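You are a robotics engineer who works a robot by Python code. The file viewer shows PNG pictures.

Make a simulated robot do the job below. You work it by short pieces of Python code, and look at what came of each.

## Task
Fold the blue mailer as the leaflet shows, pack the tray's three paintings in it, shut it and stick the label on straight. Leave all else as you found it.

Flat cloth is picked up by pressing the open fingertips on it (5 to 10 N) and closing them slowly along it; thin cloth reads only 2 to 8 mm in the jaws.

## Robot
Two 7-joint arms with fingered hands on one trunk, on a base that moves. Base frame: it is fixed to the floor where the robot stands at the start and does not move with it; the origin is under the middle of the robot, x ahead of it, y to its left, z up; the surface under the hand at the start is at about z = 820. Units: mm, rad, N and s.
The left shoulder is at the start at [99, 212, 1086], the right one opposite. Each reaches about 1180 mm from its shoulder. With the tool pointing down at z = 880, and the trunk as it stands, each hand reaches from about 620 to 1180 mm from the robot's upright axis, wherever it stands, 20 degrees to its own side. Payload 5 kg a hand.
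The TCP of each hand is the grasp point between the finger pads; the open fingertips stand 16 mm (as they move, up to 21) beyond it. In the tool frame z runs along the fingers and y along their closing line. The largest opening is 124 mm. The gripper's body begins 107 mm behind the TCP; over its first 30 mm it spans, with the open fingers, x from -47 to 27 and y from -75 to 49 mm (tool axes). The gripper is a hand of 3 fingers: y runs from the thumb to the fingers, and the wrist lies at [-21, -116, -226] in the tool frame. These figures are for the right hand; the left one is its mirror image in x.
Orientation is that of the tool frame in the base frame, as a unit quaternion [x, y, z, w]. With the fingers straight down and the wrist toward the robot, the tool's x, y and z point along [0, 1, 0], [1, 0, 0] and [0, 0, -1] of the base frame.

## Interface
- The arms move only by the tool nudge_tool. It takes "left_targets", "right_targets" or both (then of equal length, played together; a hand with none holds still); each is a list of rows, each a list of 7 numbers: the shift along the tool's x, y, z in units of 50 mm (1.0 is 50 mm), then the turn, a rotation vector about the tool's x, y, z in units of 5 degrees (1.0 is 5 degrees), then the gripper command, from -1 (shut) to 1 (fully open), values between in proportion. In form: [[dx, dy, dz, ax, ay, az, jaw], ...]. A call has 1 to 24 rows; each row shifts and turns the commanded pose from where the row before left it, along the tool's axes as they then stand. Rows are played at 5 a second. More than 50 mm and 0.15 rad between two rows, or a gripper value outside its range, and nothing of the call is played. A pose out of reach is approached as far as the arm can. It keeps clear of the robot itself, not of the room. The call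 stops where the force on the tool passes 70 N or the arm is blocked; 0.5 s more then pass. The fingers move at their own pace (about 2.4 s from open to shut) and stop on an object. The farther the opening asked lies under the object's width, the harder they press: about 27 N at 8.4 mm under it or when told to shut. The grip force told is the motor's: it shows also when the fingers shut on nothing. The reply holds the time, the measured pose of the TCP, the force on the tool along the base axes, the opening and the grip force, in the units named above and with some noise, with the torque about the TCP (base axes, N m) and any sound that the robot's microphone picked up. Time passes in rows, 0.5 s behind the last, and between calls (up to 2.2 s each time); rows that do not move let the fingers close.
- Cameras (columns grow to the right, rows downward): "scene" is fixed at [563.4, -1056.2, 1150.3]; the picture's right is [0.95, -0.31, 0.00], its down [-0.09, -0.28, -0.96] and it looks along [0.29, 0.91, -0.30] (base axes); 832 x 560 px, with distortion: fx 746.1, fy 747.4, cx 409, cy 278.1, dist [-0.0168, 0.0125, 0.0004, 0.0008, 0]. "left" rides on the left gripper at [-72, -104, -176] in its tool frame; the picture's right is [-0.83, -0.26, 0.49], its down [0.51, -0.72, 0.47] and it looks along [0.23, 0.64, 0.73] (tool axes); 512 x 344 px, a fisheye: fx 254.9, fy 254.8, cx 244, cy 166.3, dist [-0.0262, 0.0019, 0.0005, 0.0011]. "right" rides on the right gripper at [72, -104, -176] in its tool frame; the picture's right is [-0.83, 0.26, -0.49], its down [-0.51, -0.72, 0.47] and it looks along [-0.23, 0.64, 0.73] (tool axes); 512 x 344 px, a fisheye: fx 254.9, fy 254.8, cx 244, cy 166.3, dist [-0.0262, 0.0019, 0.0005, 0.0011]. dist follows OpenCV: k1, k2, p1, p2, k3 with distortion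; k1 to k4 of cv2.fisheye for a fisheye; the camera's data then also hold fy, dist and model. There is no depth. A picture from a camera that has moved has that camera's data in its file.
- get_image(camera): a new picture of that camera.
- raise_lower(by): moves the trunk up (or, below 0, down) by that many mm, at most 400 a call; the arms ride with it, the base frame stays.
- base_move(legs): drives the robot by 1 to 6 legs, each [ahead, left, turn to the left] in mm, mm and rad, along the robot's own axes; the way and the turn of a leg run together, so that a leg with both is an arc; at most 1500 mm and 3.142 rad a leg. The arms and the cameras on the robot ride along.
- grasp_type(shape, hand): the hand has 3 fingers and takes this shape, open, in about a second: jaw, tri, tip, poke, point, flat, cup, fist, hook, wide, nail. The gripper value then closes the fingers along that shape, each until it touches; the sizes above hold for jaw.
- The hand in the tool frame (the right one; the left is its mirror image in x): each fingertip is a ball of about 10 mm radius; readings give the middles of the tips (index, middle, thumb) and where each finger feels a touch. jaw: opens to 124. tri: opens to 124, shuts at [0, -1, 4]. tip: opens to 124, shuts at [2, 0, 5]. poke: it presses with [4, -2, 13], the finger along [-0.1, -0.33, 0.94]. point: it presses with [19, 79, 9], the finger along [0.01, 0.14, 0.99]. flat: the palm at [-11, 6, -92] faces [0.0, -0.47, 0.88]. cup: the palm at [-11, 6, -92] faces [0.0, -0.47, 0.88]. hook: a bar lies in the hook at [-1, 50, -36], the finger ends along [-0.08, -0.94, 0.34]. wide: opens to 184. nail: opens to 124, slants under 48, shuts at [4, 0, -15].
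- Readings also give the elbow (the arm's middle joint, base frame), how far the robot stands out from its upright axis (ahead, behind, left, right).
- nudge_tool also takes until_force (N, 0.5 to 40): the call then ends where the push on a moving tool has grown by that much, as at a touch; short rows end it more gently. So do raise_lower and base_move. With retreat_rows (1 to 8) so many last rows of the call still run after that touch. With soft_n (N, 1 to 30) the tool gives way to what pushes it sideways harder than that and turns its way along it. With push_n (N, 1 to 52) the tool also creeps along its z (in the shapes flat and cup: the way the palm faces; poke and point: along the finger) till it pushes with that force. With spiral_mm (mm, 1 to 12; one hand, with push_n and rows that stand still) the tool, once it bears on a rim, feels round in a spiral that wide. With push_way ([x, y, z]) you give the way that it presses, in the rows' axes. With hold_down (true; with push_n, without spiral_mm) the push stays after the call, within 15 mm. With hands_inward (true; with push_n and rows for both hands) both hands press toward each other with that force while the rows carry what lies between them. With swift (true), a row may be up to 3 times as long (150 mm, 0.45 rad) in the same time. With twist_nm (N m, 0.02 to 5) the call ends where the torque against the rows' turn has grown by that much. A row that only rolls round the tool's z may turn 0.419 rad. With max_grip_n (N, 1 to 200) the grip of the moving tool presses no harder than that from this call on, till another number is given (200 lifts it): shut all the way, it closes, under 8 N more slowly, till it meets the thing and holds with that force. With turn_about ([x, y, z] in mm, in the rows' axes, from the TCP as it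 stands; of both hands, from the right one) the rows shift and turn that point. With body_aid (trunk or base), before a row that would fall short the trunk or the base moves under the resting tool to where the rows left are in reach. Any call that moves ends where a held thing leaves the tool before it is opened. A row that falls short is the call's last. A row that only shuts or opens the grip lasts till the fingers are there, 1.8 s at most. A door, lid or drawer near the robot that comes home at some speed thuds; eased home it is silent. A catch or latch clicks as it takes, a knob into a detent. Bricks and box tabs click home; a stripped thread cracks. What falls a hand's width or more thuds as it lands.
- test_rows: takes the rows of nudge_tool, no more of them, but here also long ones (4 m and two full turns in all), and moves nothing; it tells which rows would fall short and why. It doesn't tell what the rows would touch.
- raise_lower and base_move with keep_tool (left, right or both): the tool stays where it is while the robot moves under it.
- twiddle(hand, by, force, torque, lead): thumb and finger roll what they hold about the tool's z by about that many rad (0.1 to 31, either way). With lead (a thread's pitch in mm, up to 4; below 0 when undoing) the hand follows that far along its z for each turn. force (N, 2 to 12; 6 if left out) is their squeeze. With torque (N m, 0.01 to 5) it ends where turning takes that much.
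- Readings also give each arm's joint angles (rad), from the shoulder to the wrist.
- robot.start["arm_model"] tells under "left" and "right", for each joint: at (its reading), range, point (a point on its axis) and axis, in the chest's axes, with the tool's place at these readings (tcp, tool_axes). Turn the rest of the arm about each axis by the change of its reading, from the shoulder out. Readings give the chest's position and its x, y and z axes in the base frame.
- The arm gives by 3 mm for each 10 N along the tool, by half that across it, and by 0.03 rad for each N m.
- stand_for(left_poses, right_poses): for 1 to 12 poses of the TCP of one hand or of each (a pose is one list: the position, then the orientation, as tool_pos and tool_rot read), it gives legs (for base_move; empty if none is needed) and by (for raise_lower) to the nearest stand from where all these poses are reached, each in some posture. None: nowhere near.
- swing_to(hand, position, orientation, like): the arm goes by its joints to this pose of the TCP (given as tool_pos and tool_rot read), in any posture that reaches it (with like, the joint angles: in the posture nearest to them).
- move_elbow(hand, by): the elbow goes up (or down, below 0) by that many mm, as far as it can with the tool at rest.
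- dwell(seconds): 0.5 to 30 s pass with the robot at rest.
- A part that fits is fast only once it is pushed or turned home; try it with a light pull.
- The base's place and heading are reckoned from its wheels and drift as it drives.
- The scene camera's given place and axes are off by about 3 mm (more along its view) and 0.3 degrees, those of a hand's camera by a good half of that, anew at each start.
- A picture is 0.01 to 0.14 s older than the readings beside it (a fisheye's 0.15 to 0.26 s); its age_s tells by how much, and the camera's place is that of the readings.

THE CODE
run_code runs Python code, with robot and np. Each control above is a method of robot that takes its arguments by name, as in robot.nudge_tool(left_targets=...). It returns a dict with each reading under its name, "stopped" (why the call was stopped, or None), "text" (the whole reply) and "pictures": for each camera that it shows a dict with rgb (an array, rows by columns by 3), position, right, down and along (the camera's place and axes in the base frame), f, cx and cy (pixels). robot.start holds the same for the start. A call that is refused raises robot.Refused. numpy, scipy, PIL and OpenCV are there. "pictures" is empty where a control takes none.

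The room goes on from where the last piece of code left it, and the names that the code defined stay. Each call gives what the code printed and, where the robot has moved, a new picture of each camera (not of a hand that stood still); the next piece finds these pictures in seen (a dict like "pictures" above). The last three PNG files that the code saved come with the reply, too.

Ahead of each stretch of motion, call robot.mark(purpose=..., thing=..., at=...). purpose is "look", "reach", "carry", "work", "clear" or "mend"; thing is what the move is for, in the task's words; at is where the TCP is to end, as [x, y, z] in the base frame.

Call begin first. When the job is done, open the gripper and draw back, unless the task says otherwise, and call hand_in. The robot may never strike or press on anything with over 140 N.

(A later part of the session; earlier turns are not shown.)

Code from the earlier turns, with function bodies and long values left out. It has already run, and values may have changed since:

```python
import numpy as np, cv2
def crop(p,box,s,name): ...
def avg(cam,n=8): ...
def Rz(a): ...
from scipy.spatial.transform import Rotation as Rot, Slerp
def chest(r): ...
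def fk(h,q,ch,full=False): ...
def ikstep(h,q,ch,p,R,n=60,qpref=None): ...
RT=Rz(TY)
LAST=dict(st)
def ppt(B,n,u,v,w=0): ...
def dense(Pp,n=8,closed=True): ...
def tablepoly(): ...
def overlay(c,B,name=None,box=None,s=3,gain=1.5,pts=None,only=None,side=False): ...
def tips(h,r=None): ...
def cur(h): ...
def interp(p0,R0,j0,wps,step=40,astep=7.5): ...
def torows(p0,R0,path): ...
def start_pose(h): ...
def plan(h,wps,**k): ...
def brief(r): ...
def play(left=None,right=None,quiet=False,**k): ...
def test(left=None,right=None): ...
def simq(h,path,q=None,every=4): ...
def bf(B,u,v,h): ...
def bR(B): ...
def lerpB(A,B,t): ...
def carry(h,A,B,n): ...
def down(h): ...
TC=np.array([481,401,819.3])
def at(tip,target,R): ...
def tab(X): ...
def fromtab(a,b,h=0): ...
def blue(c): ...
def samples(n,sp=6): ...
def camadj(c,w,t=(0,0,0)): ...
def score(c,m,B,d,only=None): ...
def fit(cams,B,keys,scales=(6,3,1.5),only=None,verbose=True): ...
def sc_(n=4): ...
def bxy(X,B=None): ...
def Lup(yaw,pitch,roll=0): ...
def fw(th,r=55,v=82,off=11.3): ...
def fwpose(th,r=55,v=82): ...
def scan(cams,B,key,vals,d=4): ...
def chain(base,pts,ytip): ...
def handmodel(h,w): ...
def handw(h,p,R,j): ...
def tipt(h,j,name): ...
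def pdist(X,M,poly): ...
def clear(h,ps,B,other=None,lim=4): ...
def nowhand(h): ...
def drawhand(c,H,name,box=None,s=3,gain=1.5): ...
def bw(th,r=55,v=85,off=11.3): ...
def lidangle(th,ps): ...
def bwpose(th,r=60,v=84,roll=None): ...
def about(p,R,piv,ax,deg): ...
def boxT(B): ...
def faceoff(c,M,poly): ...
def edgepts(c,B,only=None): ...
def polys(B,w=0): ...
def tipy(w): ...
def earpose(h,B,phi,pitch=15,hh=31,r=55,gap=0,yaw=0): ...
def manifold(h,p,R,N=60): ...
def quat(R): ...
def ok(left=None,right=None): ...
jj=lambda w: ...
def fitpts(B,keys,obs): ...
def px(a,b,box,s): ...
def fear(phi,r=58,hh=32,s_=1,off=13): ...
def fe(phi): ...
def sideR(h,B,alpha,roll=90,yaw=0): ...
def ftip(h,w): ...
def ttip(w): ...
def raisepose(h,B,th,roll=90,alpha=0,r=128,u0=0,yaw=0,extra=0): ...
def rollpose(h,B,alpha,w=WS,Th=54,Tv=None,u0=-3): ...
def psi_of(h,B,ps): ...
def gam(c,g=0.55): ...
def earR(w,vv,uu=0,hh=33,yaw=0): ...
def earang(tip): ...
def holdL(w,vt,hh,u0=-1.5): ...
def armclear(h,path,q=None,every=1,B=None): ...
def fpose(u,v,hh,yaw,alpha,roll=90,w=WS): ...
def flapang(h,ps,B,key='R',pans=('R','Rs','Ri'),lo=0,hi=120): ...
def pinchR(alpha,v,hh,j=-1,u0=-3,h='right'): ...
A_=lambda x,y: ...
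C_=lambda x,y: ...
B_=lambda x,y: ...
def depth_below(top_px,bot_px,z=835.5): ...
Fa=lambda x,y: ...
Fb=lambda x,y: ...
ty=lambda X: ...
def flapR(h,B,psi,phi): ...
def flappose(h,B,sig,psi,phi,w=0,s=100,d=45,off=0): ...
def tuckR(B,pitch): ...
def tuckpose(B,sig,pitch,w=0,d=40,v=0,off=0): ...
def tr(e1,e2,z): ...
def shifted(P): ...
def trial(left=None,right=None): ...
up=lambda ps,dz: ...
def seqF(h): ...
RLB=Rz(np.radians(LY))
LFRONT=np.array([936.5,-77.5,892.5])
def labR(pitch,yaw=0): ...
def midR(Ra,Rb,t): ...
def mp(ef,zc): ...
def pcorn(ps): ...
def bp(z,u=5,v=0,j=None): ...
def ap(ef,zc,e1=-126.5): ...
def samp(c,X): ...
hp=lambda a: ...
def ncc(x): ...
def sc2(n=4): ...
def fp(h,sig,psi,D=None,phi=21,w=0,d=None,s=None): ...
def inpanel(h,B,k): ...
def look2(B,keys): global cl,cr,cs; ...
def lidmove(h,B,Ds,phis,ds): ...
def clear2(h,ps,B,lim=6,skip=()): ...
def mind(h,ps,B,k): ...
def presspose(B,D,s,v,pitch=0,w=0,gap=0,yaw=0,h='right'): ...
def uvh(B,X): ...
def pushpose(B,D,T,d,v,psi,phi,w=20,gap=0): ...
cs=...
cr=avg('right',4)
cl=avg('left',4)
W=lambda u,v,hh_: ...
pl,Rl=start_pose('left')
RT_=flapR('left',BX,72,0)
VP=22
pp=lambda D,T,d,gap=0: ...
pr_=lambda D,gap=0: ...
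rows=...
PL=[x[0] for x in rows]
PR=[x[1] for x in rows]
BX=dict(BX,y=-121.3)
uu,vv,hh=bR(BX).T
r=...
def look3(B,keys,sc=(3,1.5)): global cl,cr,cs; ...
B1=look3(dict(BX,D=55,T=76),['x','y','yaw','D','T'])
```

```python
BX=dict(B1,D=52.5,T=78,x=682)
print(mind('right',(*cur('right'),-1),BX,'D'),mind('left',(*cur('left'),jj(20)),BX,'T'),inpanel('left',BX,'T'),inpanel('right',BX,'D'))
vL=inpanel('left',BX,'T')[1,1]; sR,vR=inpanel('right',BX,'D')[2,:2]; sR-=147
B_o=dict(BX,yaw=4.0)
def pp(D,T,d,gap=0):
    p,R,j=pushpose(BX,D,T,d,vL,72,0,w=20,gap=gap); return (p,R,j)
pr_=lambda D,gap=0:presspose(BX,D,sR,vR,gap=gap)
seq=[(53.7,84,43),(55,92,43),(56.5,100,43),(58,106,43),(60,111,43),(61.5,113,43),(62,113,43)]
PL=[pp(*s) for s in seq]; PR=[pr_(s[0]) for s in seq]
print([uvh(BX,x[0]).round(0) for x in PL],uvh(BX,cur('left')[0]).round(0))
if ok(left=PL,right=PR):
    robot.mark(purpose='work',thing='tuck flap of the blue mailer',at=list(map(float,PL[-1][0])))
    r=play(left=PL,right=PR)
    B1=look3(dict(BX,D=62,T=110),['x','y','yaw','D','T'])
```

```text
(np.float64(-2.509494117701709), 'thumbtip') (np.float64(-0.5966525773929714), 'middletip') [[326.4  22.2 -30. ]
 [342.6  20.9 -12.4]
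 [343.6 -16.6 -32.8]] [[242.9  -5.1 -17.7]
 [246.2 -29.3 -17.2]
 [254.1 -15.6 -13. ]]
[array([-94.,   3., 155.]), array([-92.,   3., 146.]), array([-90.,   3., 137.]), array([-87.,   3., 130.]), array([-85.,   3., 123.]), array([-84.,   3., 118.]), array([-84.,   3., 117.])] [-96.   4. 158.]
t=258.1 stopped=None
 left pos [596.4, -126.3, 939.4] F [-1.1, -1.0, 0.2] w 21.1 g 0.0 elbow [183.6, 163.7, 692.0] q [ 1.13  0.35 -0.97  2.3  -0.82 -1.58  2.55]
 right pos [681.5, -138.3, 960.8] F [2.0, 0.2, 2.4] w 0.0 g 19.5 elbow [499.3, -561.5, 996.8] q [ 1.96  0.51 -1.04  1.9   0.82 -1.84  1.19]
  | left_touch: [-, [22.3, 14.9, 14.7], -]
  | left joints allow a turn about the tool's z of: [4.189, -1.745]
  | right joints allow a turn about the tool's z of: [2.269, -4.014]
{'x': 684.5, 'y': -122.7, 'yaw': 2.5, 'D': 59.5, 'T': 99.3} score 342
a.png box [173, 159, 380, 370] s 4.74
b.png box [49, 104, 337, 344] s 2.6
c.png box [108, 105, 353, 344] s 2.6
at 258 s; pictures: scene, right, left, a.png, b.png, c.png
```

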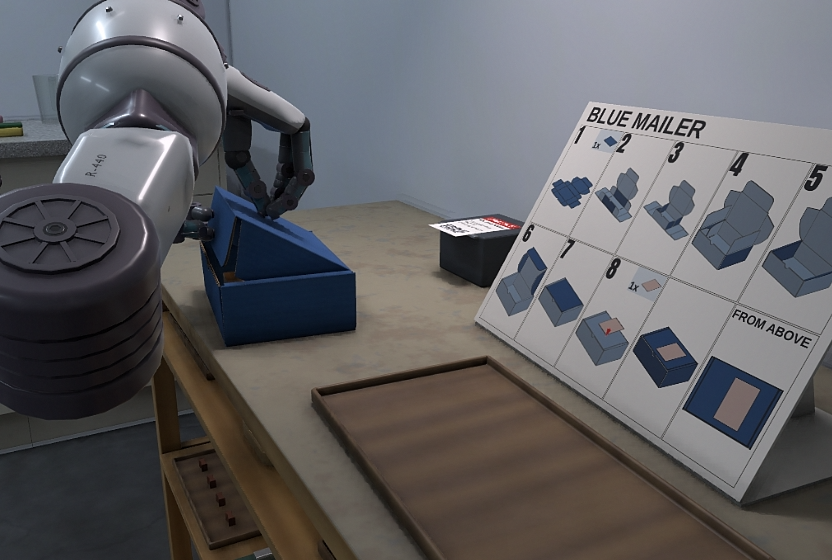

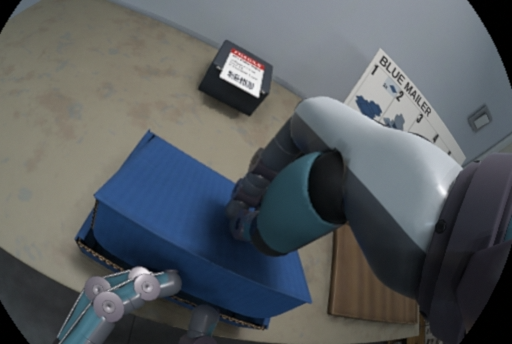

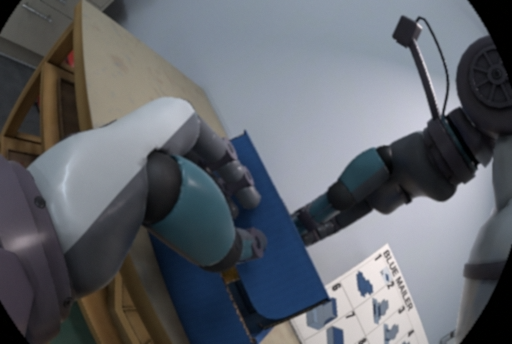

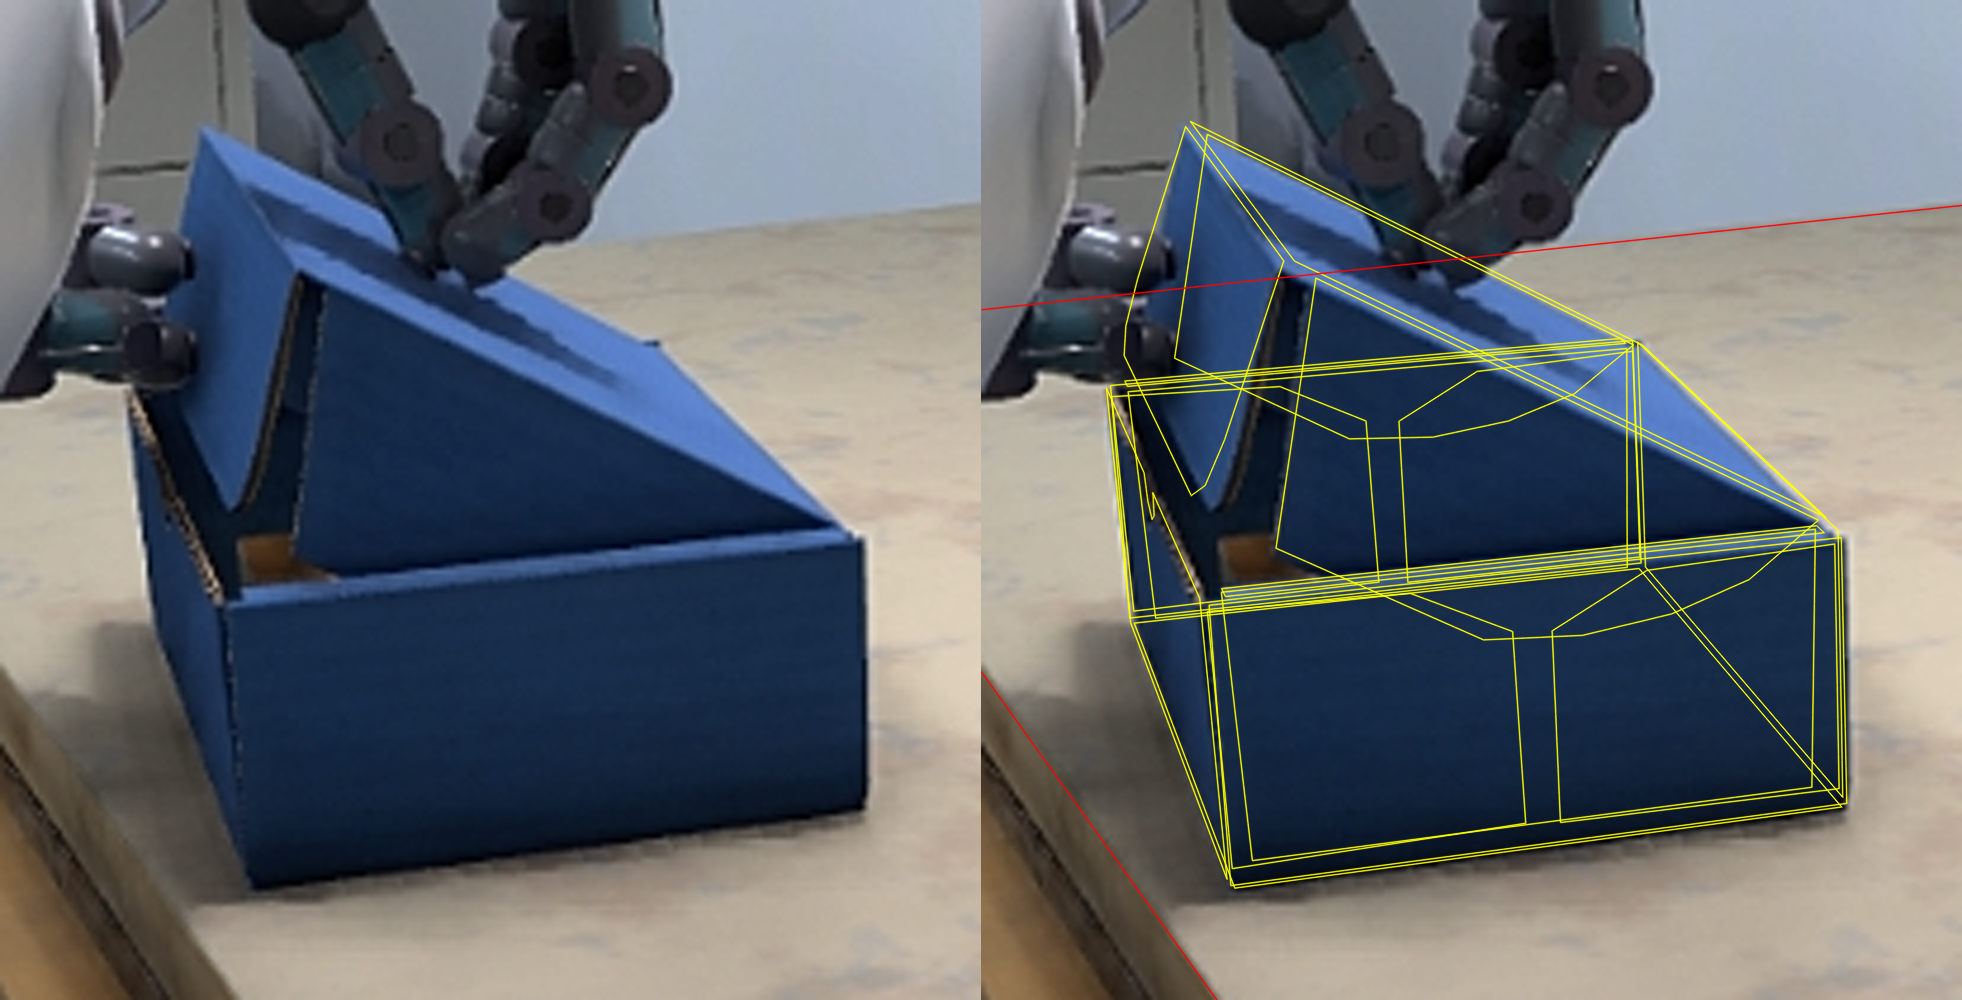

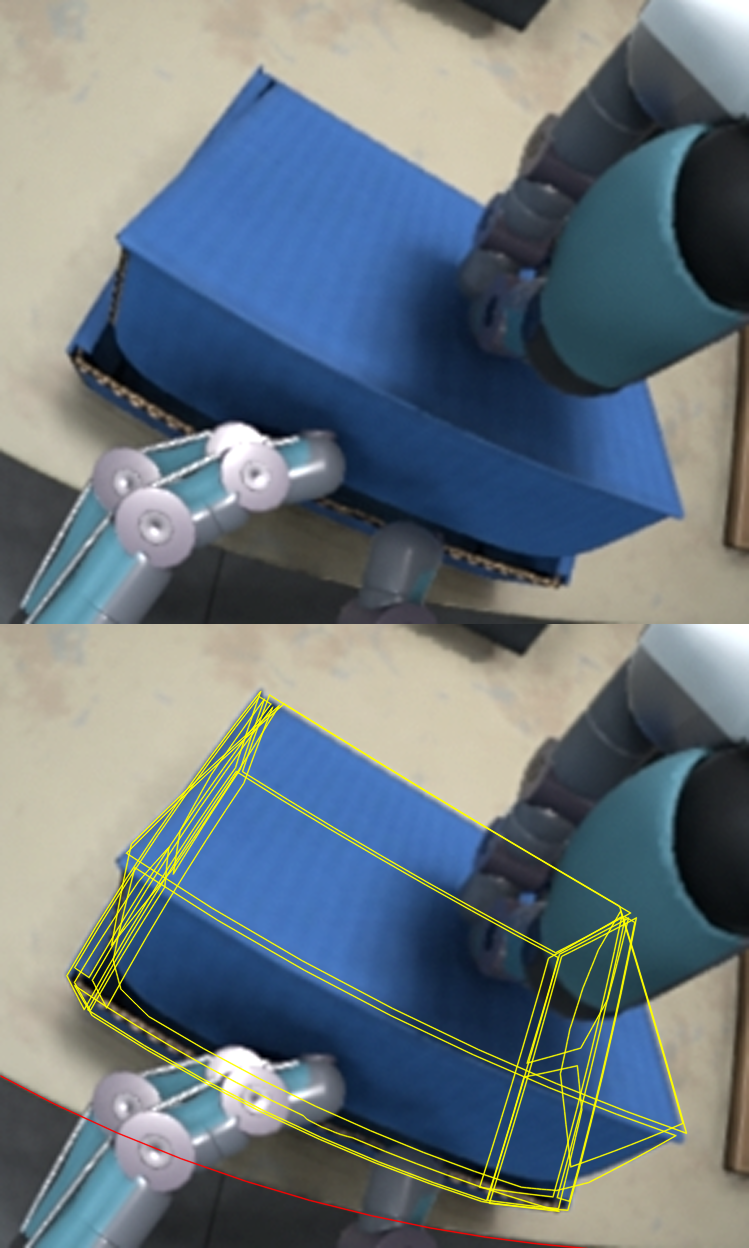

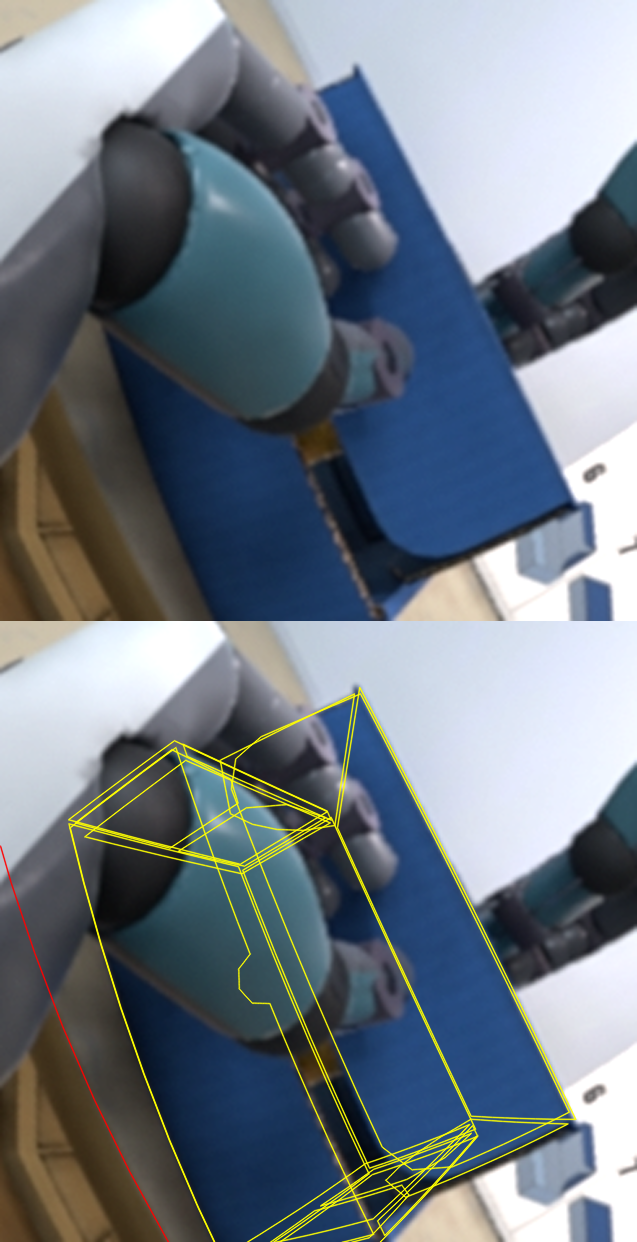

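```python
pl,Rl=start_pose('left'); BY=dict(BX,x=683.5,yaw=2.8); uu,vv,hh=bR(BY).T
PL=[(pl+uu*a-hh*b,Rl,jj(20)) for a,b in ((2.5,1.5),(3,5),(3,9),(2.5,12.5),(1.5,14.5),(1.5,14.5))]
PR=[pr_(D) for D in (62.7,64.3,66,68,69.7,70)]
for a,D in zip(PL,(61.5,63,65,67,68.5,69)): print(uvh(BY,a[0]).round(0),clear('left',a,dict(BY,D=D,T=108),lim=5))
robot.mark(purpose='work',thing='tuck flap of the blue mailer',at=list(map(float,PL[-1][0])))
r=play(left=PL,right=PR)
B1=look3(dict(BY,D=69,T=107),['x','y','yaw','D','T'])
```

```text
[-83.   3. 115.] ['index-T 5', 'indextip-T -0', 'middle-T -1', 'middletip-T -3']
[-83.   3. 112.] ['index-T 3', 'indextip-T -1', 'middle-T -2', 'middletip-T -4']
[-83.   3. 108.] ['index-T 1', 'indextip-T -2', 'middle-T -2', 'middletip-T -5']
[-83.   3. 104.] ['index-T 1', 'indextip-T -3', 'middle-T -2', 'middletip-T -5']
[-84.   3. 102.] ['index-T 1', 'indextip-T -3', 'middle-F 4', 'middle-T -1', 'middletip-F 5', 'middletip-T -4']
[-84.   3. 102.] ['index-T 1', 'indextip-T -3', 'middle-F 4', 'middle-T -1', 'middletip-F 5', 'middletip-T -4']
t=259.6 stopped=None
 left pos [597.1, -125.5, 922.9] F [-3.0, 0.2, -0.4] w 21.1 g 0.0 elbow [176.6, 167.2, 686.5] q [ 1.11  0.36 -0.98  2.28 -0.83 -1.55  2.57]
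 right pos [674.1, -137.9, 948.3] F [3.3, -0.7, 4.4] w 0.0 g 20.3 elbow [496.6, -565.2, 989.9] q [ 1.94  0.52 -1.06  1.93  0.81 -1.84  1.21]
  | left_touch: [[-2.1, 21.4, 16.2], [17.5, 20.0, 13.6], -]
  | left joints allow a turn about the tool's z of: [6.283, -1.745]
  | right joints allow a turn about the tool's z of: [2.094, -4.014]
{'x': 684.7, 'y': -123.9, 'yaw': 2.3, 'D': 67.2, 'T': 102.6} score 346
a.png box [174, 172, 380, 371] s 5.03
b.png box [51, 93, 334, 344] s 2.6
c.png box [116, 101, 351, 344] s 2.6
at 260 s; pictures: scene, right, left, a.png, b.png, c.png
```

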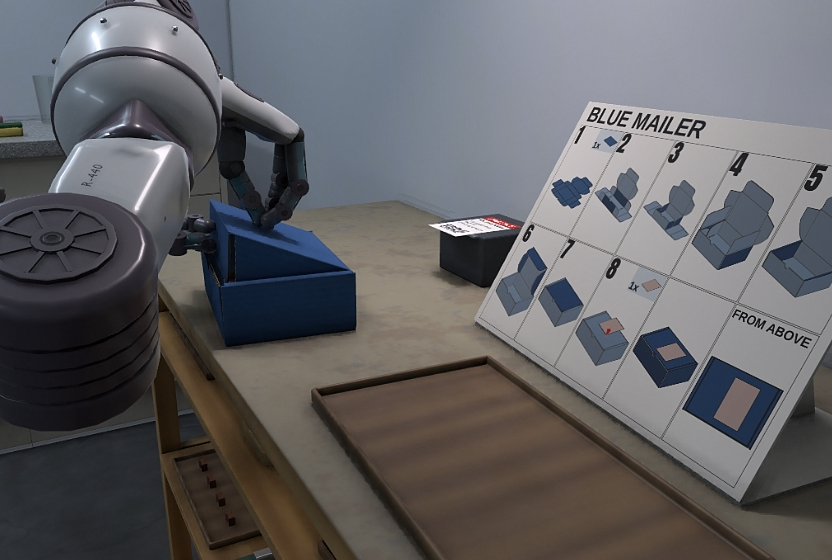

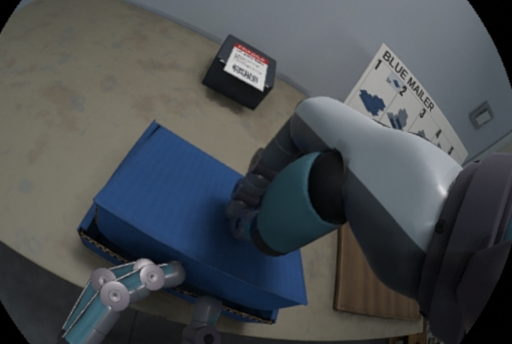

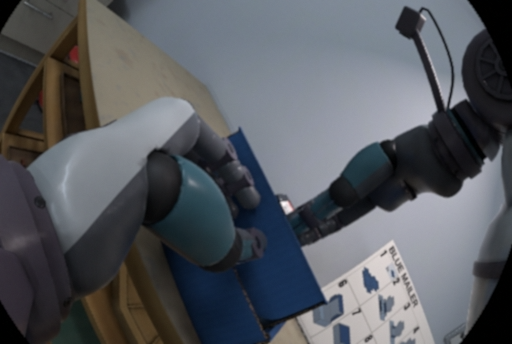

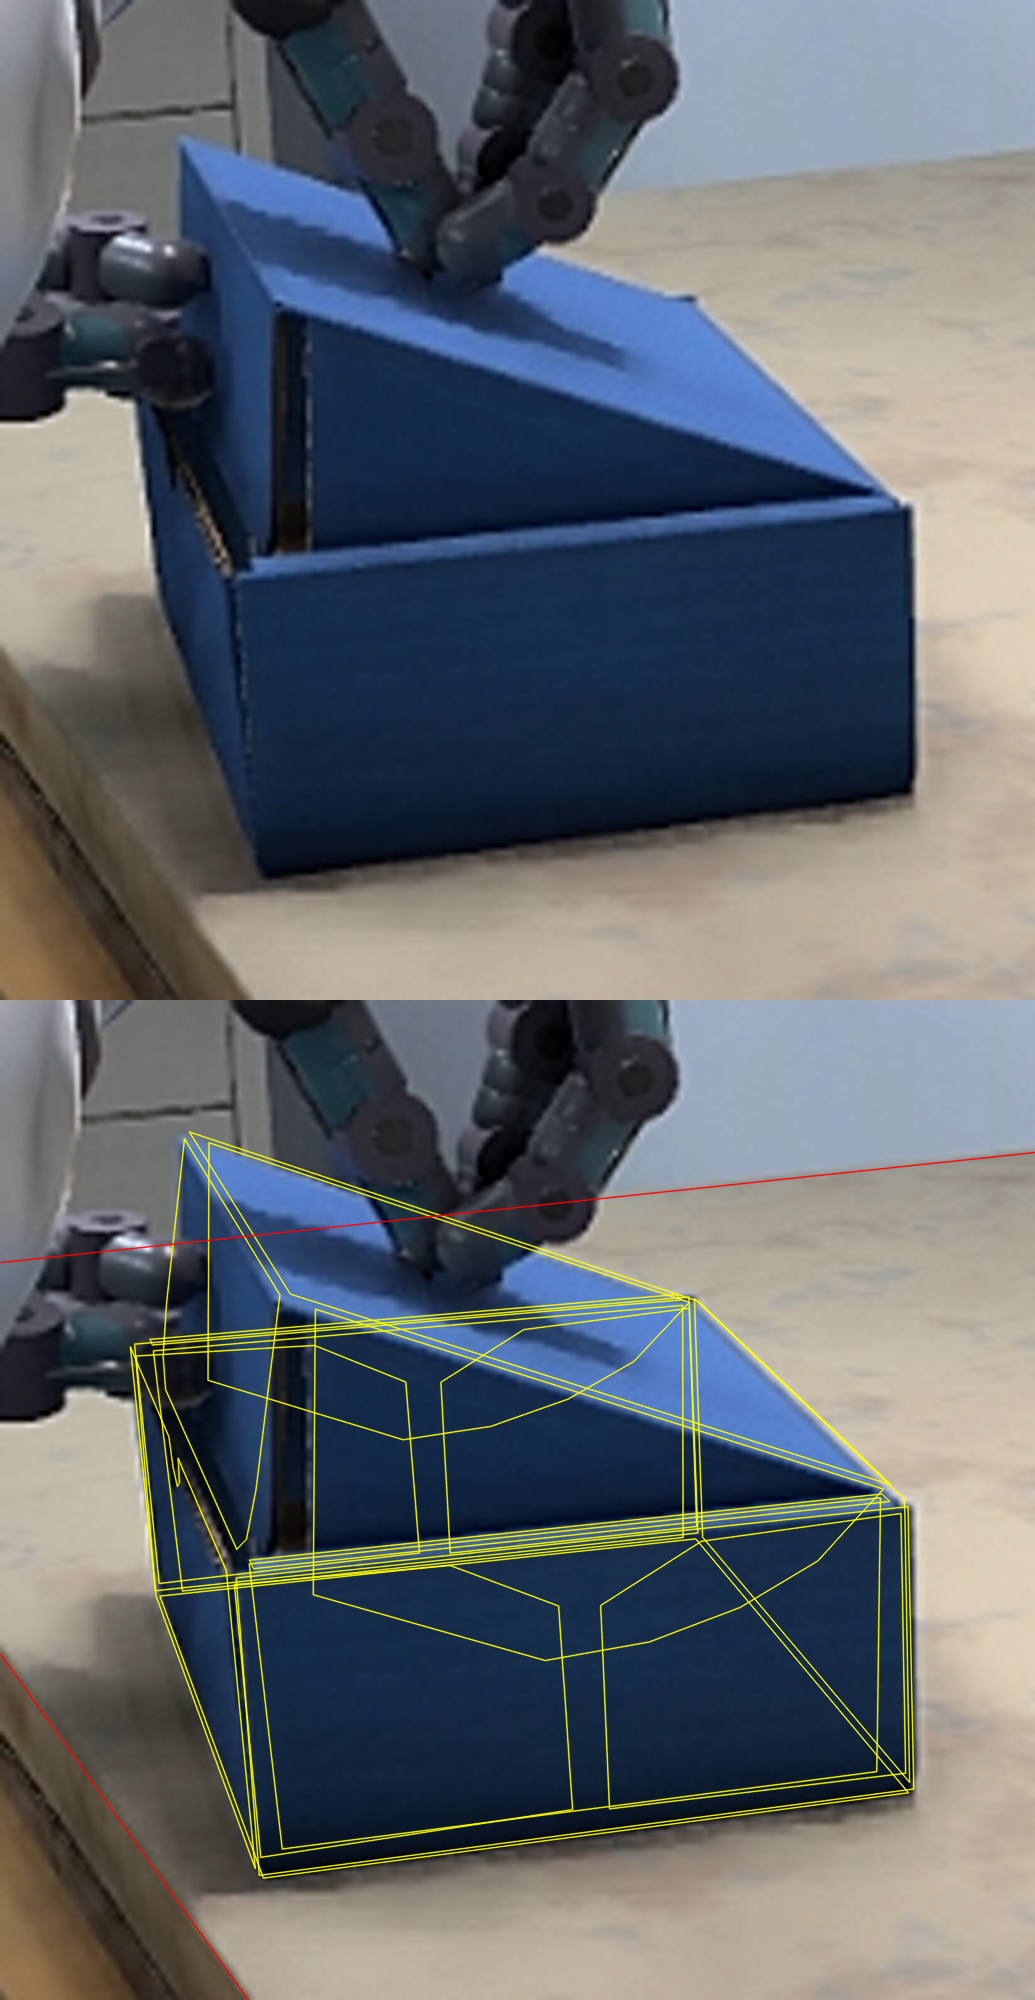

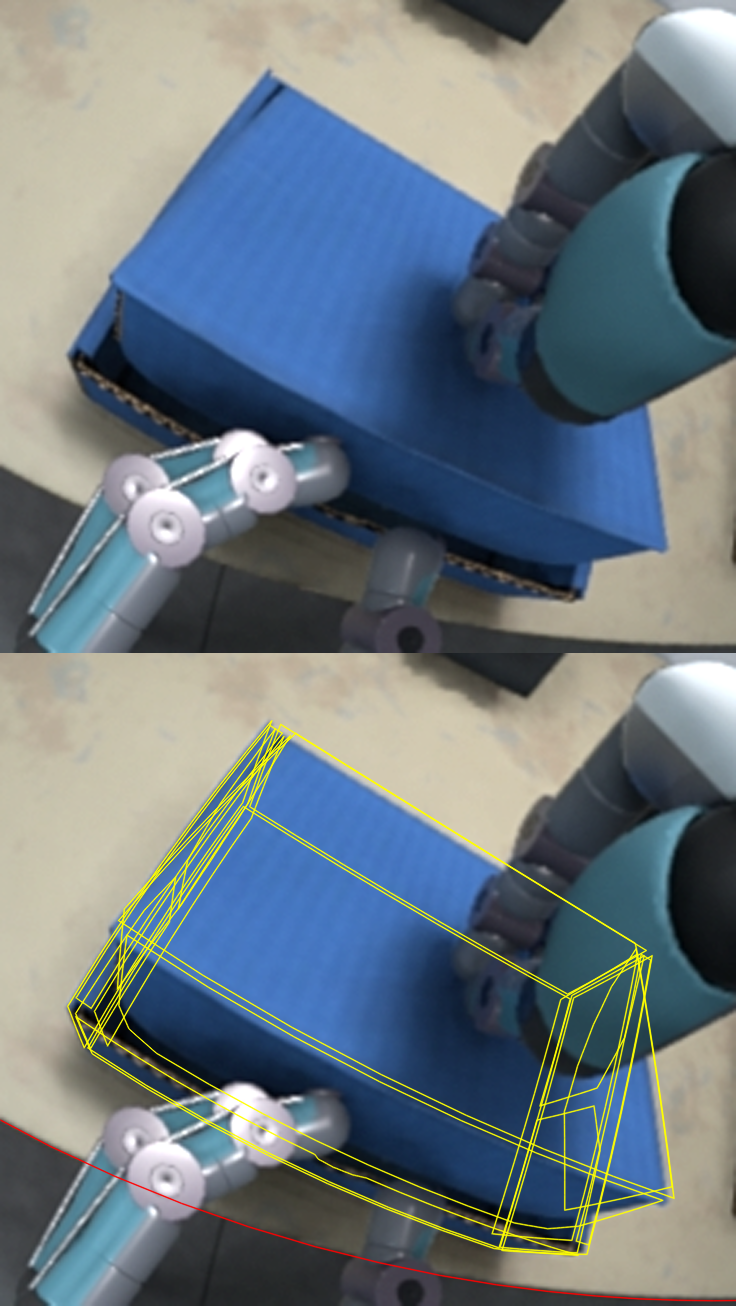

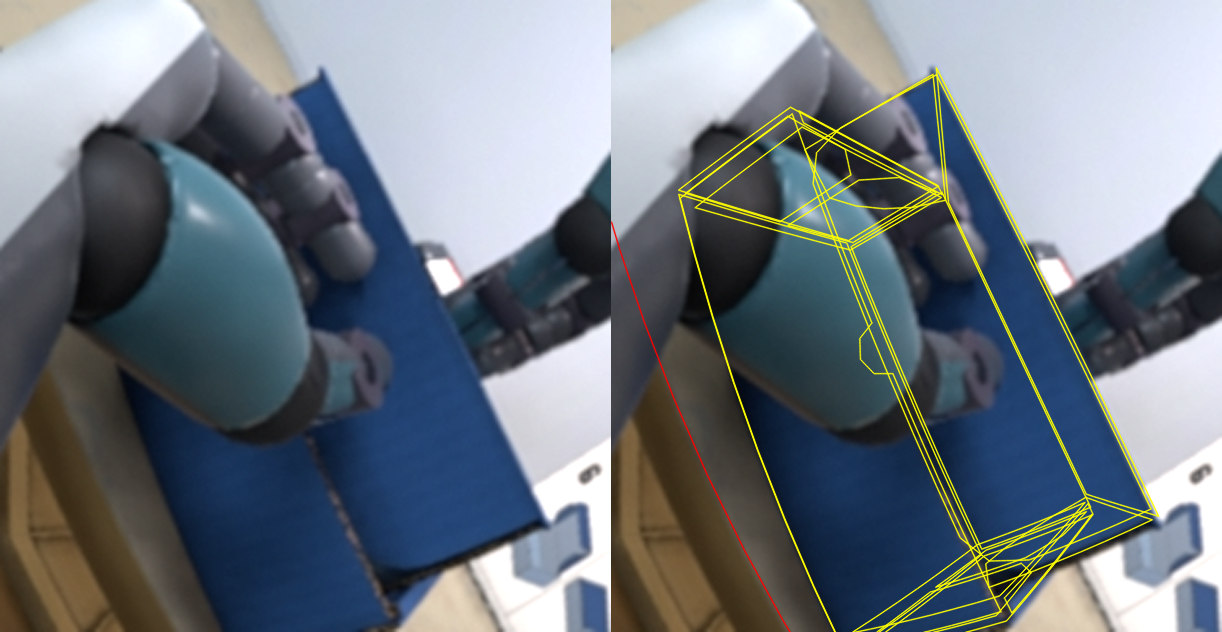

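```python
cr=avg('right',10); cs=sc2(10)
crop(np.clip(cr['rgb']*1.2,0,255).astype(np.uint8),(190,25,290,120),10,'a.png')
crop(np.clip(cs['rgb']*1.2,0,255).astype(np.uint8),(415,200,535,295),10,'b.png')
crop(np.clip(cs['rgb']*1.3,0,255).astype(np.uint8),(560,270,800,460),6,'c.png')
print(robot.start['arm_model']['left']['range']); print(np.round(robot.start['arm_model']['left']['axis'],2)); print(np.round(robot.start['arm_model']['left']['point'],0)); print(robot.start['arm_model']['left']['tcp'])
print(LFRONT,RLB)
```

```text
[[-1.15192, 2.96706], [-0.40143, 2.56563], [-2.56563, 2.56563], [0.03491, 2.51327], [-2.86234, 2.86234], [-2.00713, 2.00713], [-3.00197, 3.00197]]
[[ 0.   -1.    0.  ]
 [ 0.8   0.    0.61]
 [-0.16 -0.96  0.21]
 [ 0.93 -0.22 -0.28]
 [-0.16  0.47 -0.87]
 [-0.14 -0.88 -0.45]
 [-0.96  0.    0.29]]
[[ 20. 128.   0.]
 [ 20. 212.   0.]
 [ 43. 350. -30.]
 [108. 678. -68.]
 [142. 643.  70.]
 [188. 503. 331.]
 [241. 503. 315.]]
[414.9, 481.5, 217.4]
[936.5 -77.5 892.5] [[ 0.98 -0.18  0.  ]
 [ 0.18  0.98  0.  ]
 [ 0.    0.    1.  ]]
at 260 s; pictures: a.png, b.png, c.png
```

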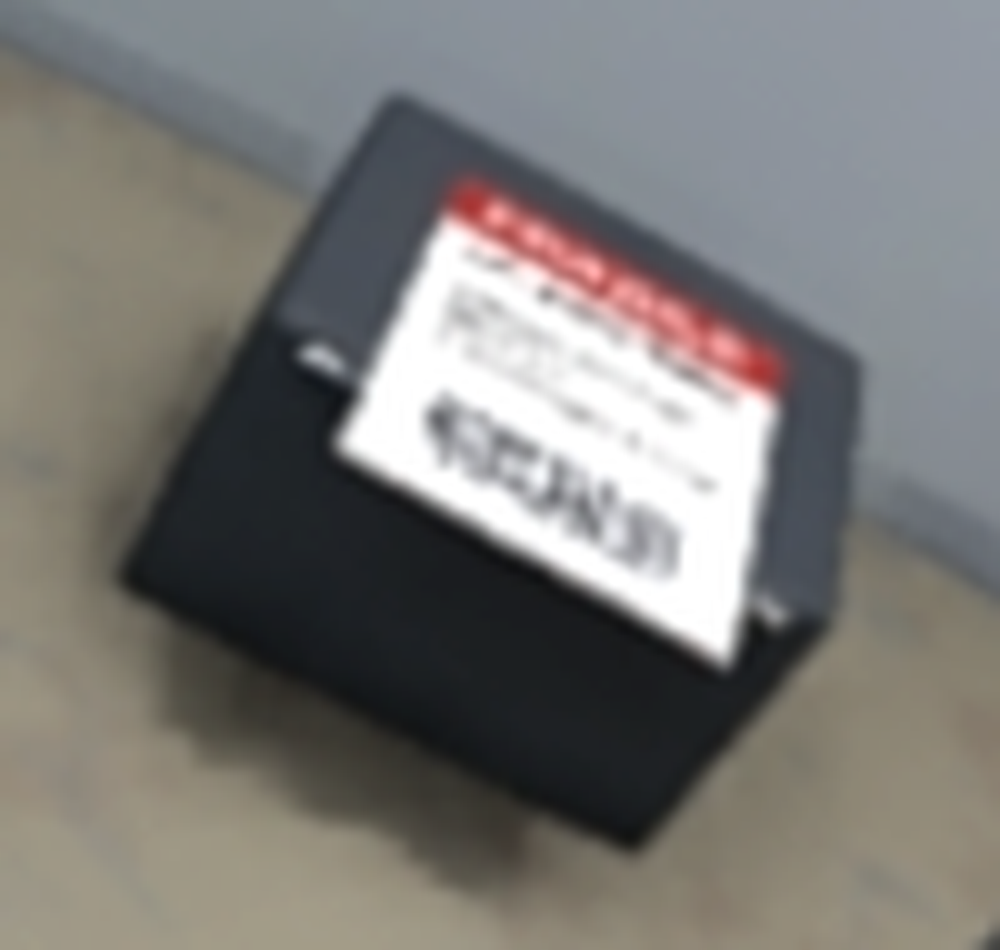

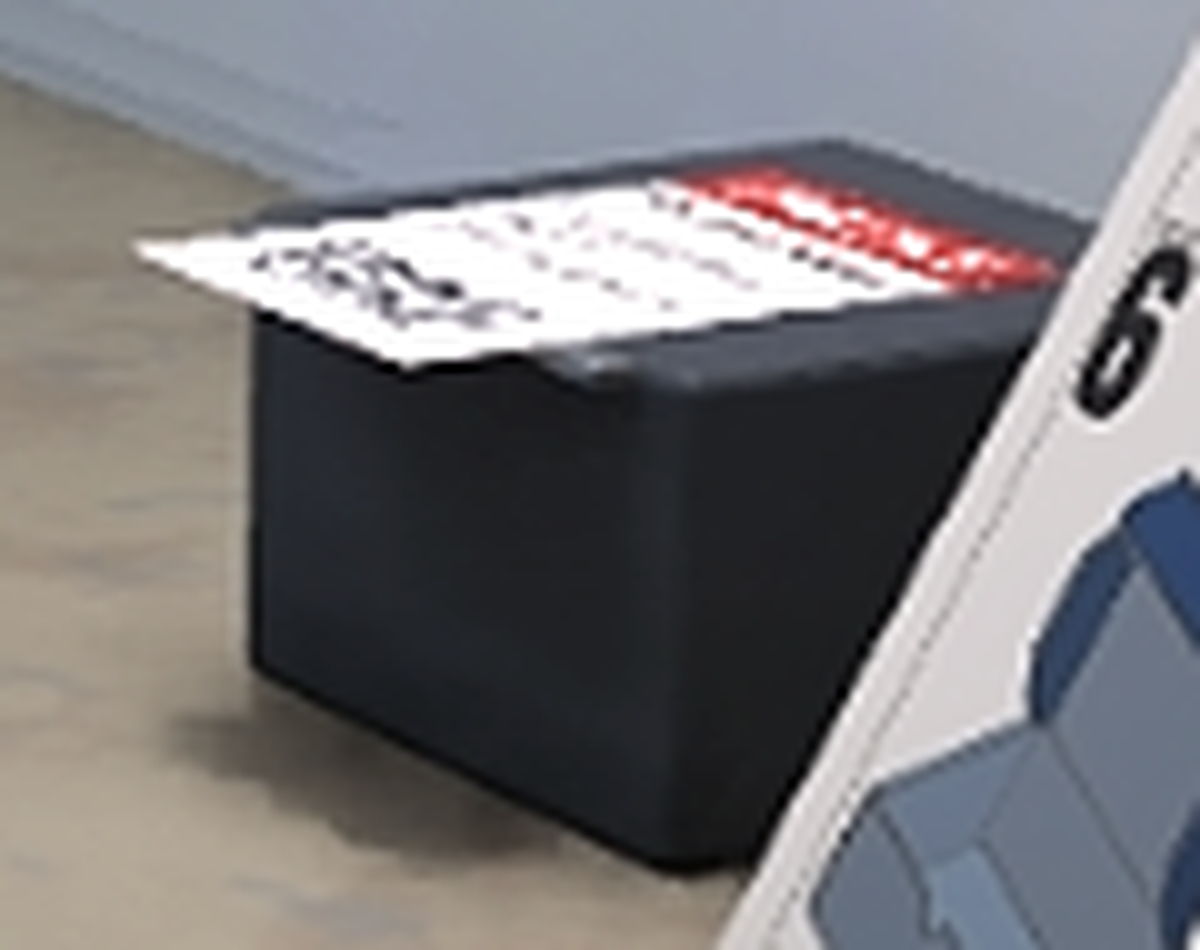

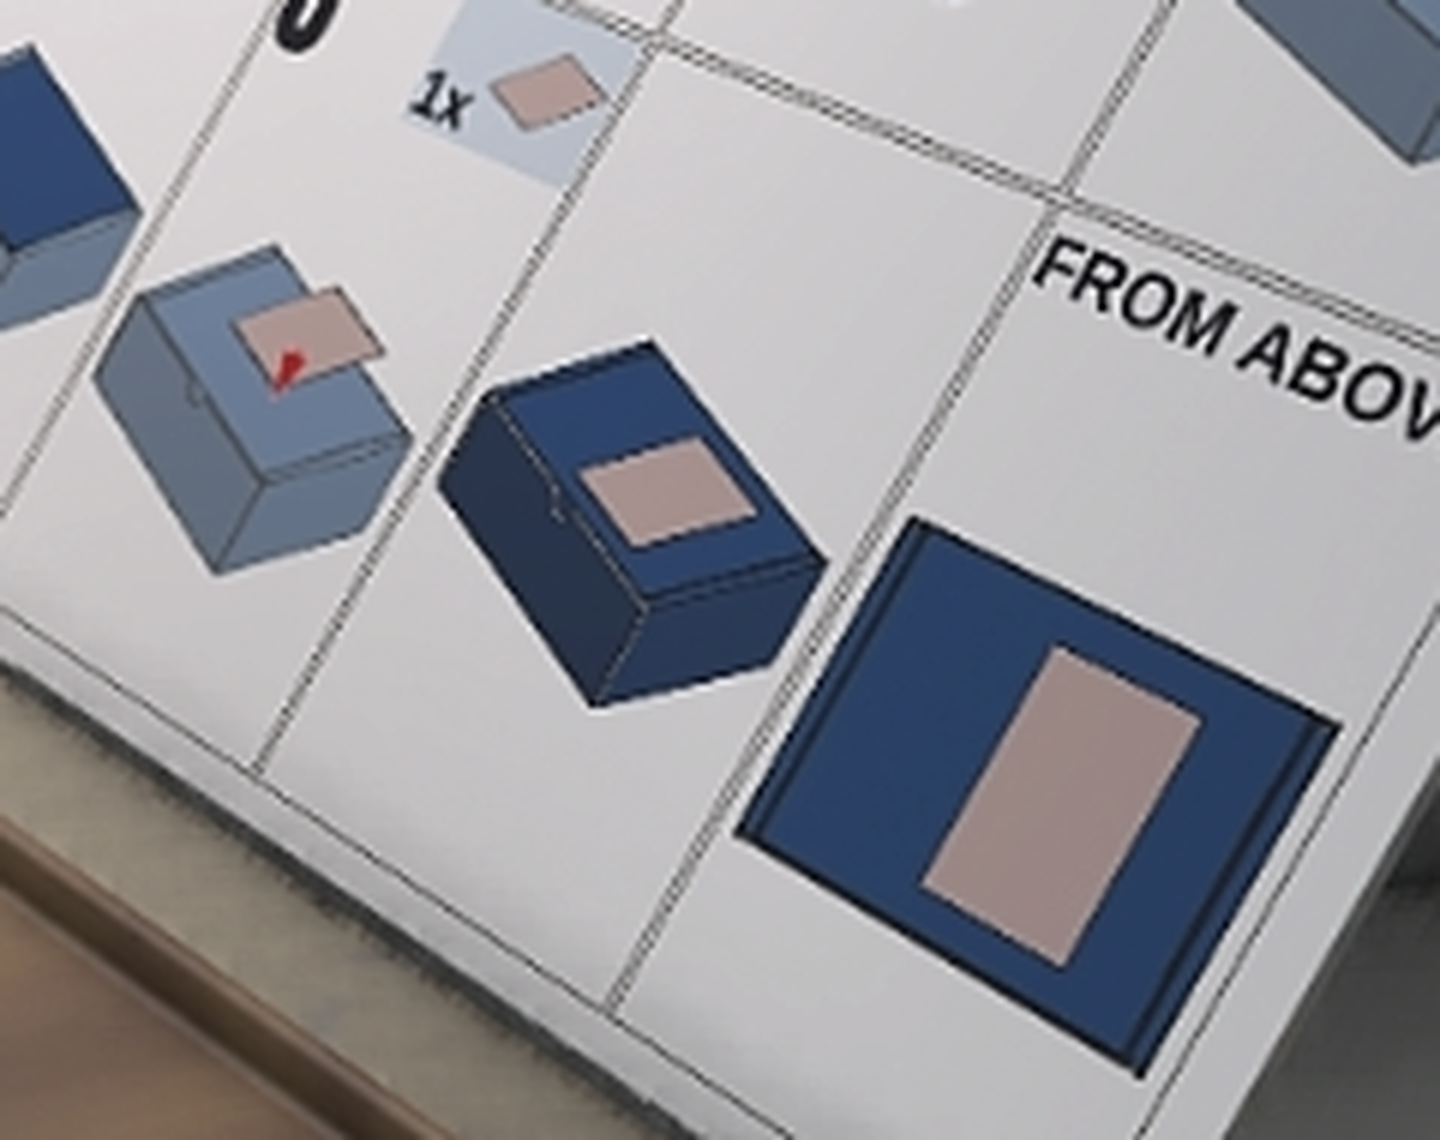

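```python
src=np.float32([(912,517),(1342,725),(1143,1078),(735,832)]); dst=np.float32([(77.3,110.1),(77.3,-110.1),(-77.3,-110.1),(-77.3,110.1)])
Hm=cv2.getPerspectiveTransform(src,dst); Lq=cv2.perspectiveTransform(np.float32([[(1058,645),(1201,720),(1062,968),(921,884)]]),Hm)[0]; print(Lq.round(1),Lq.mean(0))
am=robot.start['arm_model']['left']; TA=np.array(am['tool_axes']); print(TA.round(2))
A7=TA@np.array(am['axis'][6]); print(A7, TA.T@np.array(am['axis'][6]))
print(chest(LAST))
```

```text
[[ 56.2  16.2]
 [ 54.9 -57. ]
 [-56.7 -57.2]
 [-56.2  17.3]] [ -0.45 -20.19]
[[ 0.    1.   -0.  ]
 [ 0.81 -0.    0.59]
 [ 0.59 -0.   -0.81]]
[ 0.  -0.6 -0.8] [ 0.17 -0.96 -0.23]
(array([  -7.5, -223.9, 1097.3]), array([[ 0.79, -0.17,  0.58],
       [ 0.14,  0.98,  0.1 ],
       [-0.59,  0.  ,  0.81]]))
at 260 s; pictures: none, as the robot has not moved
```

```python
BZ=dict(B1,x=684.3,y=-123.9,yaw=2.4,D=90,T=90,DL=89,DR=89); uu,vv,hh=bR(BZ).T; W=lambda u,v,h_:bf(BZ,u,v,h_)
a7=np.array([0,0.6,0.8])
def rollpath(Ra,Rb,sign):
    A_,B_=Ra@a7,Rb@a7; ax=np.cross(A_,B_); rs=ax/np.linalg.norm(ax)*np.arccos(np.clip(A_@B_,-1,1))
    rho=Rot.from_matrix((Rot.from_rotvec(rs).as_matrix()@Ra).T@Rb).as_rotvec()@a7
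    if rho*sign<0: rho+=sign*2*np.pi
    return (lambda s,t:Rot.from_rotvec(rs*s).as_matrix()@Ra@Rot.from_rotvec(a7*rho*t).as_matrix()),np.degrees(rho)
def armbox(h,q,B):
    pts=fk(h,q,chest(LAST),True)[2]; t=np.linspace(0,1,21); S_=pts[3]+(pts[5]-pts[3])*t[:,None]; rr=np.interp(t,[0,0.7,0.85,1],[75,72,55,50])
    Y=np.array([uvh(B,x) for x in S_]); d=np.linalg.norm(np.maximum(np.c_[abs(Y[:,0])-78,abs(Y[:,1])-111,Y[:,2]-75],0),axis=1)-rr
    T_=(S_-TC)@RT; dt=(np.linalg.norm(np.maximum(np.c_[-T_[:,0],T_[:,1],T_[:,2]],0),axis=1)-rr).min()
    return round(d.min()),round(dt),uvh(B,pts[3]).round(0),uvh(B,pts[5]).round(0)
pl,Rl=start_pose('left'); Rg=labR(0)
f_,rho=rollpath(Rl,Rg,+1); print(rho, rollpath(Rl,Rg,-1)[1])
pg=LFRONT+RLB@[10,0,0]; print(uvh(BZ,pg))
from scipy.interpolate import PchipInterpolator as PC
K=[(0,uvh(BZ,pl)),(0.08,(-108,8,110)),(0.2,(-112,55,145)),(0.4,(-50,115,165)),(0.6,(60,125,175)),(0.8,(170,85,160)),(0.93,(222,42,100)),(1,uvh(BZ,pg))]
sp=PC([k[0] for k in K],np.array([k[1] for k in K],float))
for sg in (1,-1):
    f_,rho=rollpath(Rl,Rg,sg); q=np.array(LAST['left_joint angles']); print('rho',rho)
    for t in np.linspace(0,1,41)[1:]:
        s=np.clip((t-0.05)/0.87,0,1); p=W(*sp(t)); R=f_(min(1,s*1.6),s)
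        q,e=ikstep('left',q,chest(LAST),p,R,15)
        if round(t*40)%4==0: print(round(t,2),q.round(2),armbox('left',q,BZ),round(e,3),clear('left',(p,R,jj(30)),BZ,lim=8))
```

```text
273.8426235971345 -86.15737640286551
[263.82  37.22  71.8 ]
rho 273.8426235971345
0.1 [ 1.17  0.41 -0.99  2.38 -0.72 -1.67  2.26] (236, 206, array([-481.,  334., -112.]), array([-361.,  -24.,  120.])) 0.0 []
0.2 [ 1.38  0.51 -0.92  2.47 -0.34 -1.83  1.73] (236, 187, array([-430.,  390.,  -37.]), array([-357.,   27.,  206.])) 0.0 []
0.3 [ 1.58  0.62 -0.91  2.41  0.02 -1.84  1.29] (228, 159, array([-399.,  437.,   46.]), array([-319.,   61.,  266.])) 0.0 []
0.4 [ 1.78  0.66 -0.99  2.26  0.3  -1.75  0.83] (216, 162, array([-376.,  456.,  120.]), array([-256.,   74.,  309.])) 0.0 []
0.5 [ 1.95  0.64 -1.11  2.07  0.51 -1.64  0.33] (203, 178, array([-349.,  449.,  179.]), array([-185.,   69.,  337.])) 0.0 []
0.6 [ 2.08  0.59 -1.24  1.88  0.68 -1.51 -0.21] (192, 201, array([-327.,  431.,  226.]), array([-115.,   61.,  348.])) 0.0 []
0.7 [ 2.17  0.52 -1.4   1.74  0.7  -1.4  -0.7 ] (168, 216, array([-307.,  405.,  255.]), array([-71.,  36., 325.])) 0.0 []
0.8 [ 2.23  0.45 -1.55  1.62  0.72 -1.28 -1.18] (145, 216, array([-288.,  375.,  279.]), array([-34.,  12., 293.])) 0.001 []
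0.9 [ 2.26  0.38 -1.73  1.53  0.71 -1.16 -1.61] (102, 179, array([-272.,  343.,  287.]), array([ -9.,  -9., 233.])) 0.0 []
1.0 [ 2.22  0.28 -1.77  1.32  0.71 -1.04 -1.75] (63, 139, array([-255.,  302.,  266.]), array([ 44., -16., 188.])) 0.0 ['middle-TABLE 7']
rho -86.15737640286551
0.1 [ 1.08  0.36 -0.94  2.36 -0.78 -1.59  2.59] (233, 212, array([-510.,  309., -139.]), array([-360.,  -30.,  104.])) 0.001 []
0.2 [ 1.07  0.36 -0.77  2.45 -0.55 -1.64  2.62] (247, 217, array([-509.,  312., -137.]), array([-363.,   16.,  158.])) 0.0 []
0.3 [ 1.08  0.32 -0.6   2.44 -0.34 -1.67  2.67] (237, 204, array([-500.,  302., -137.]), array([-340.,   55.,  194.])) 0.0 []
0.4 [ 1.13  0.24 -0.46  2.36 -0.18 -1.71  2.72] (202, 174, array([-471.,  273., -131.]), array([-294.,   81.,  227.])) 0.0 []
0.5 [ 1.21  0.13 -0.36  2.22 -0.09 -1.77  2.78] (156, 139, array([-428.,  227., -116.]), array([-236.,   91.,  259.])) 0.0 []
0.6 [ 1.3   0.   -0.26  2.04 -0.08 -1.79  2.83] (112, 104, array([-386.,  175.,  -90.]), array([-167.,   97.,  287.])) 0.0 []
0.7 [ 1.33 -0.15 -0.19  1.88 -0.2  -1.68  2.9 ] (75, 83, array([-369.,  106.,  -74.]), array([-108.,   75.,  283.])) 0.0 []
0.8 [ 1.36 -0.35 -0.07  1.7  -0.36 -1.52  2.96] (48, 74, array([-361.,   21.,  -45.]), array([-54.,  41., 273.])) 0.0 []
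0.9 [ 1.36 -0.4   0.03  1.55 -0.49 -1.35  3.  ] (4, 43, array([-364.,   -1.,  -39.]), array([ -7.,  42., 219.])) 0.248 []
1.0 [ 1.43 -0.4   0.15  1.34 -0.55 -1.18  3.  ] (-39, 13, array([-345.,    5.,  -20.]), array([ 49.,  64., 174.])) 0.397 ['middle-TABLE 7']
at 260 s; pictures: none, as the robot has not moved
```

```python
f_,rho=rollpath(Rl,labR(20),+1)
def resample(fun,t0,t1,step=42,astep=8.2):
    ts=np.linspace(t0,t1,400); Q=[fun(t) for t in ts]
    c=np.r_[0,np.cumsum([max(np.linalg.norm(b[0]-a[0])/step,np.degrees(Rot.from_matrix(a[1].T@b[1]).magnitude())/astep) for a,b in zip(Q[:-1],Q[1:])])]
    n=int(np.ceil(c[-1])); return [fun(t) for t in np.interp(np.linspace(0,c[-1],n+1)[1:],c,ts)]
K=[(0,uvh(BZ,pl-uu*12)),(0.05,(-112,12,111)),(0.17,(-114,60,145)),(0.4,(-50,120,168)),(0.62,(60,125,178)),(0.84,(165,80,165)),(1,(212,42,128))]
sp=PC([k[0] for k in K],np.array([k[1] for k in K],float))
def Lpath(t):
    s=np.clip((t-0.02)/0.98,0,1); return (W(*sp(t)),f_(min(1,s*1.5),s),jj(20+10*t))
PL=[(pl-uu*2,Rl,jj(20)),(pl-uu*12,Rl,jj(20))]+resample(Lpath,0,0.17)
Ds=[72,75,78.5,82,85.5,88.5,91,92.3,92.5]; PR=[pr_(D) for D in Ds]
print(len(PL),len(PR))
for a,b,D in zip(PL+[PL[-1]]*3,PR,Ds): print(uvh(BZ,a[0]).round(0),D,clear('left',a,dict(BZ,D=D-1.5,T=95),other=handw('right',*b),lim=8))
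if ok(left=PL,right=PR):
    robot.mark(purpose='work',thing='lid of the blue mailer',at=list(map(float,PR[-1][0])))
    r=play(left=PL,right=PR)
    B1=look3(dict(BZ),['x','y','yaw','D'])
```

```text
8 9
[-87.   2. 102.] 72 ['index-T -0', 'indextip-D 6', 'indextip-T -4', 'middle-F 4', 'middle-T -7', 'middletip-F 4', 'middletip-T -10', 'thumbtip-T 4']
[-97.   2. 102.] 75 ['indextip-T 3', 'middle-F 6', 'middle-T 4', 'middletip-F 5', 'middletip-T -0']
[-111.   10.  109.] 78.5 []
[-113.   17.  115.] 82 []
[-113.   27.  123.] 85.5 []
[-114.   39.  131.] 88.5 []
[-114.   50.  139.] 91 []
[-114.   60.  145.] 92.3 []
[-114.   60.  145.] 92.5 []
t=261.6 stopped=None
 left pos [565.9, -68.4, 968.1] F [-0.3, -0.2, -0.6] w 22.6 g 0.1 elbow [242.7, 242.8, 782.3] q [ 1.38  0.5  -0.88  2.48 -0.3  -1.89  1.79]
 right pos [660.5, -139.5, 907.8] F [0.4, 0.0, 2.4] w 0.0 g 20.2 elbow [487.2, -573.6, 965.3] q [ 1.89  0.54 -1.08  1.98  0.77 -1.82  1.24]
  | left joints allow a turn about the tool's z of: [2.443, -0.873]
  | right joints allow a turn about the tool's z of: [1.745, -4.014]
{'x': 682.7, 'y': -122.7, 'yaw': 2.5, 'D': 94.3} score 349
a.png box [172, 205, 378, 371] s 6.02
b.png box [54, 64, 347, 338] s 2.6
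c.png box [181, 178, 419, 344] s 2.6
at 262 s; pictures: scene, right, left, a.png, b.png, c.png
```

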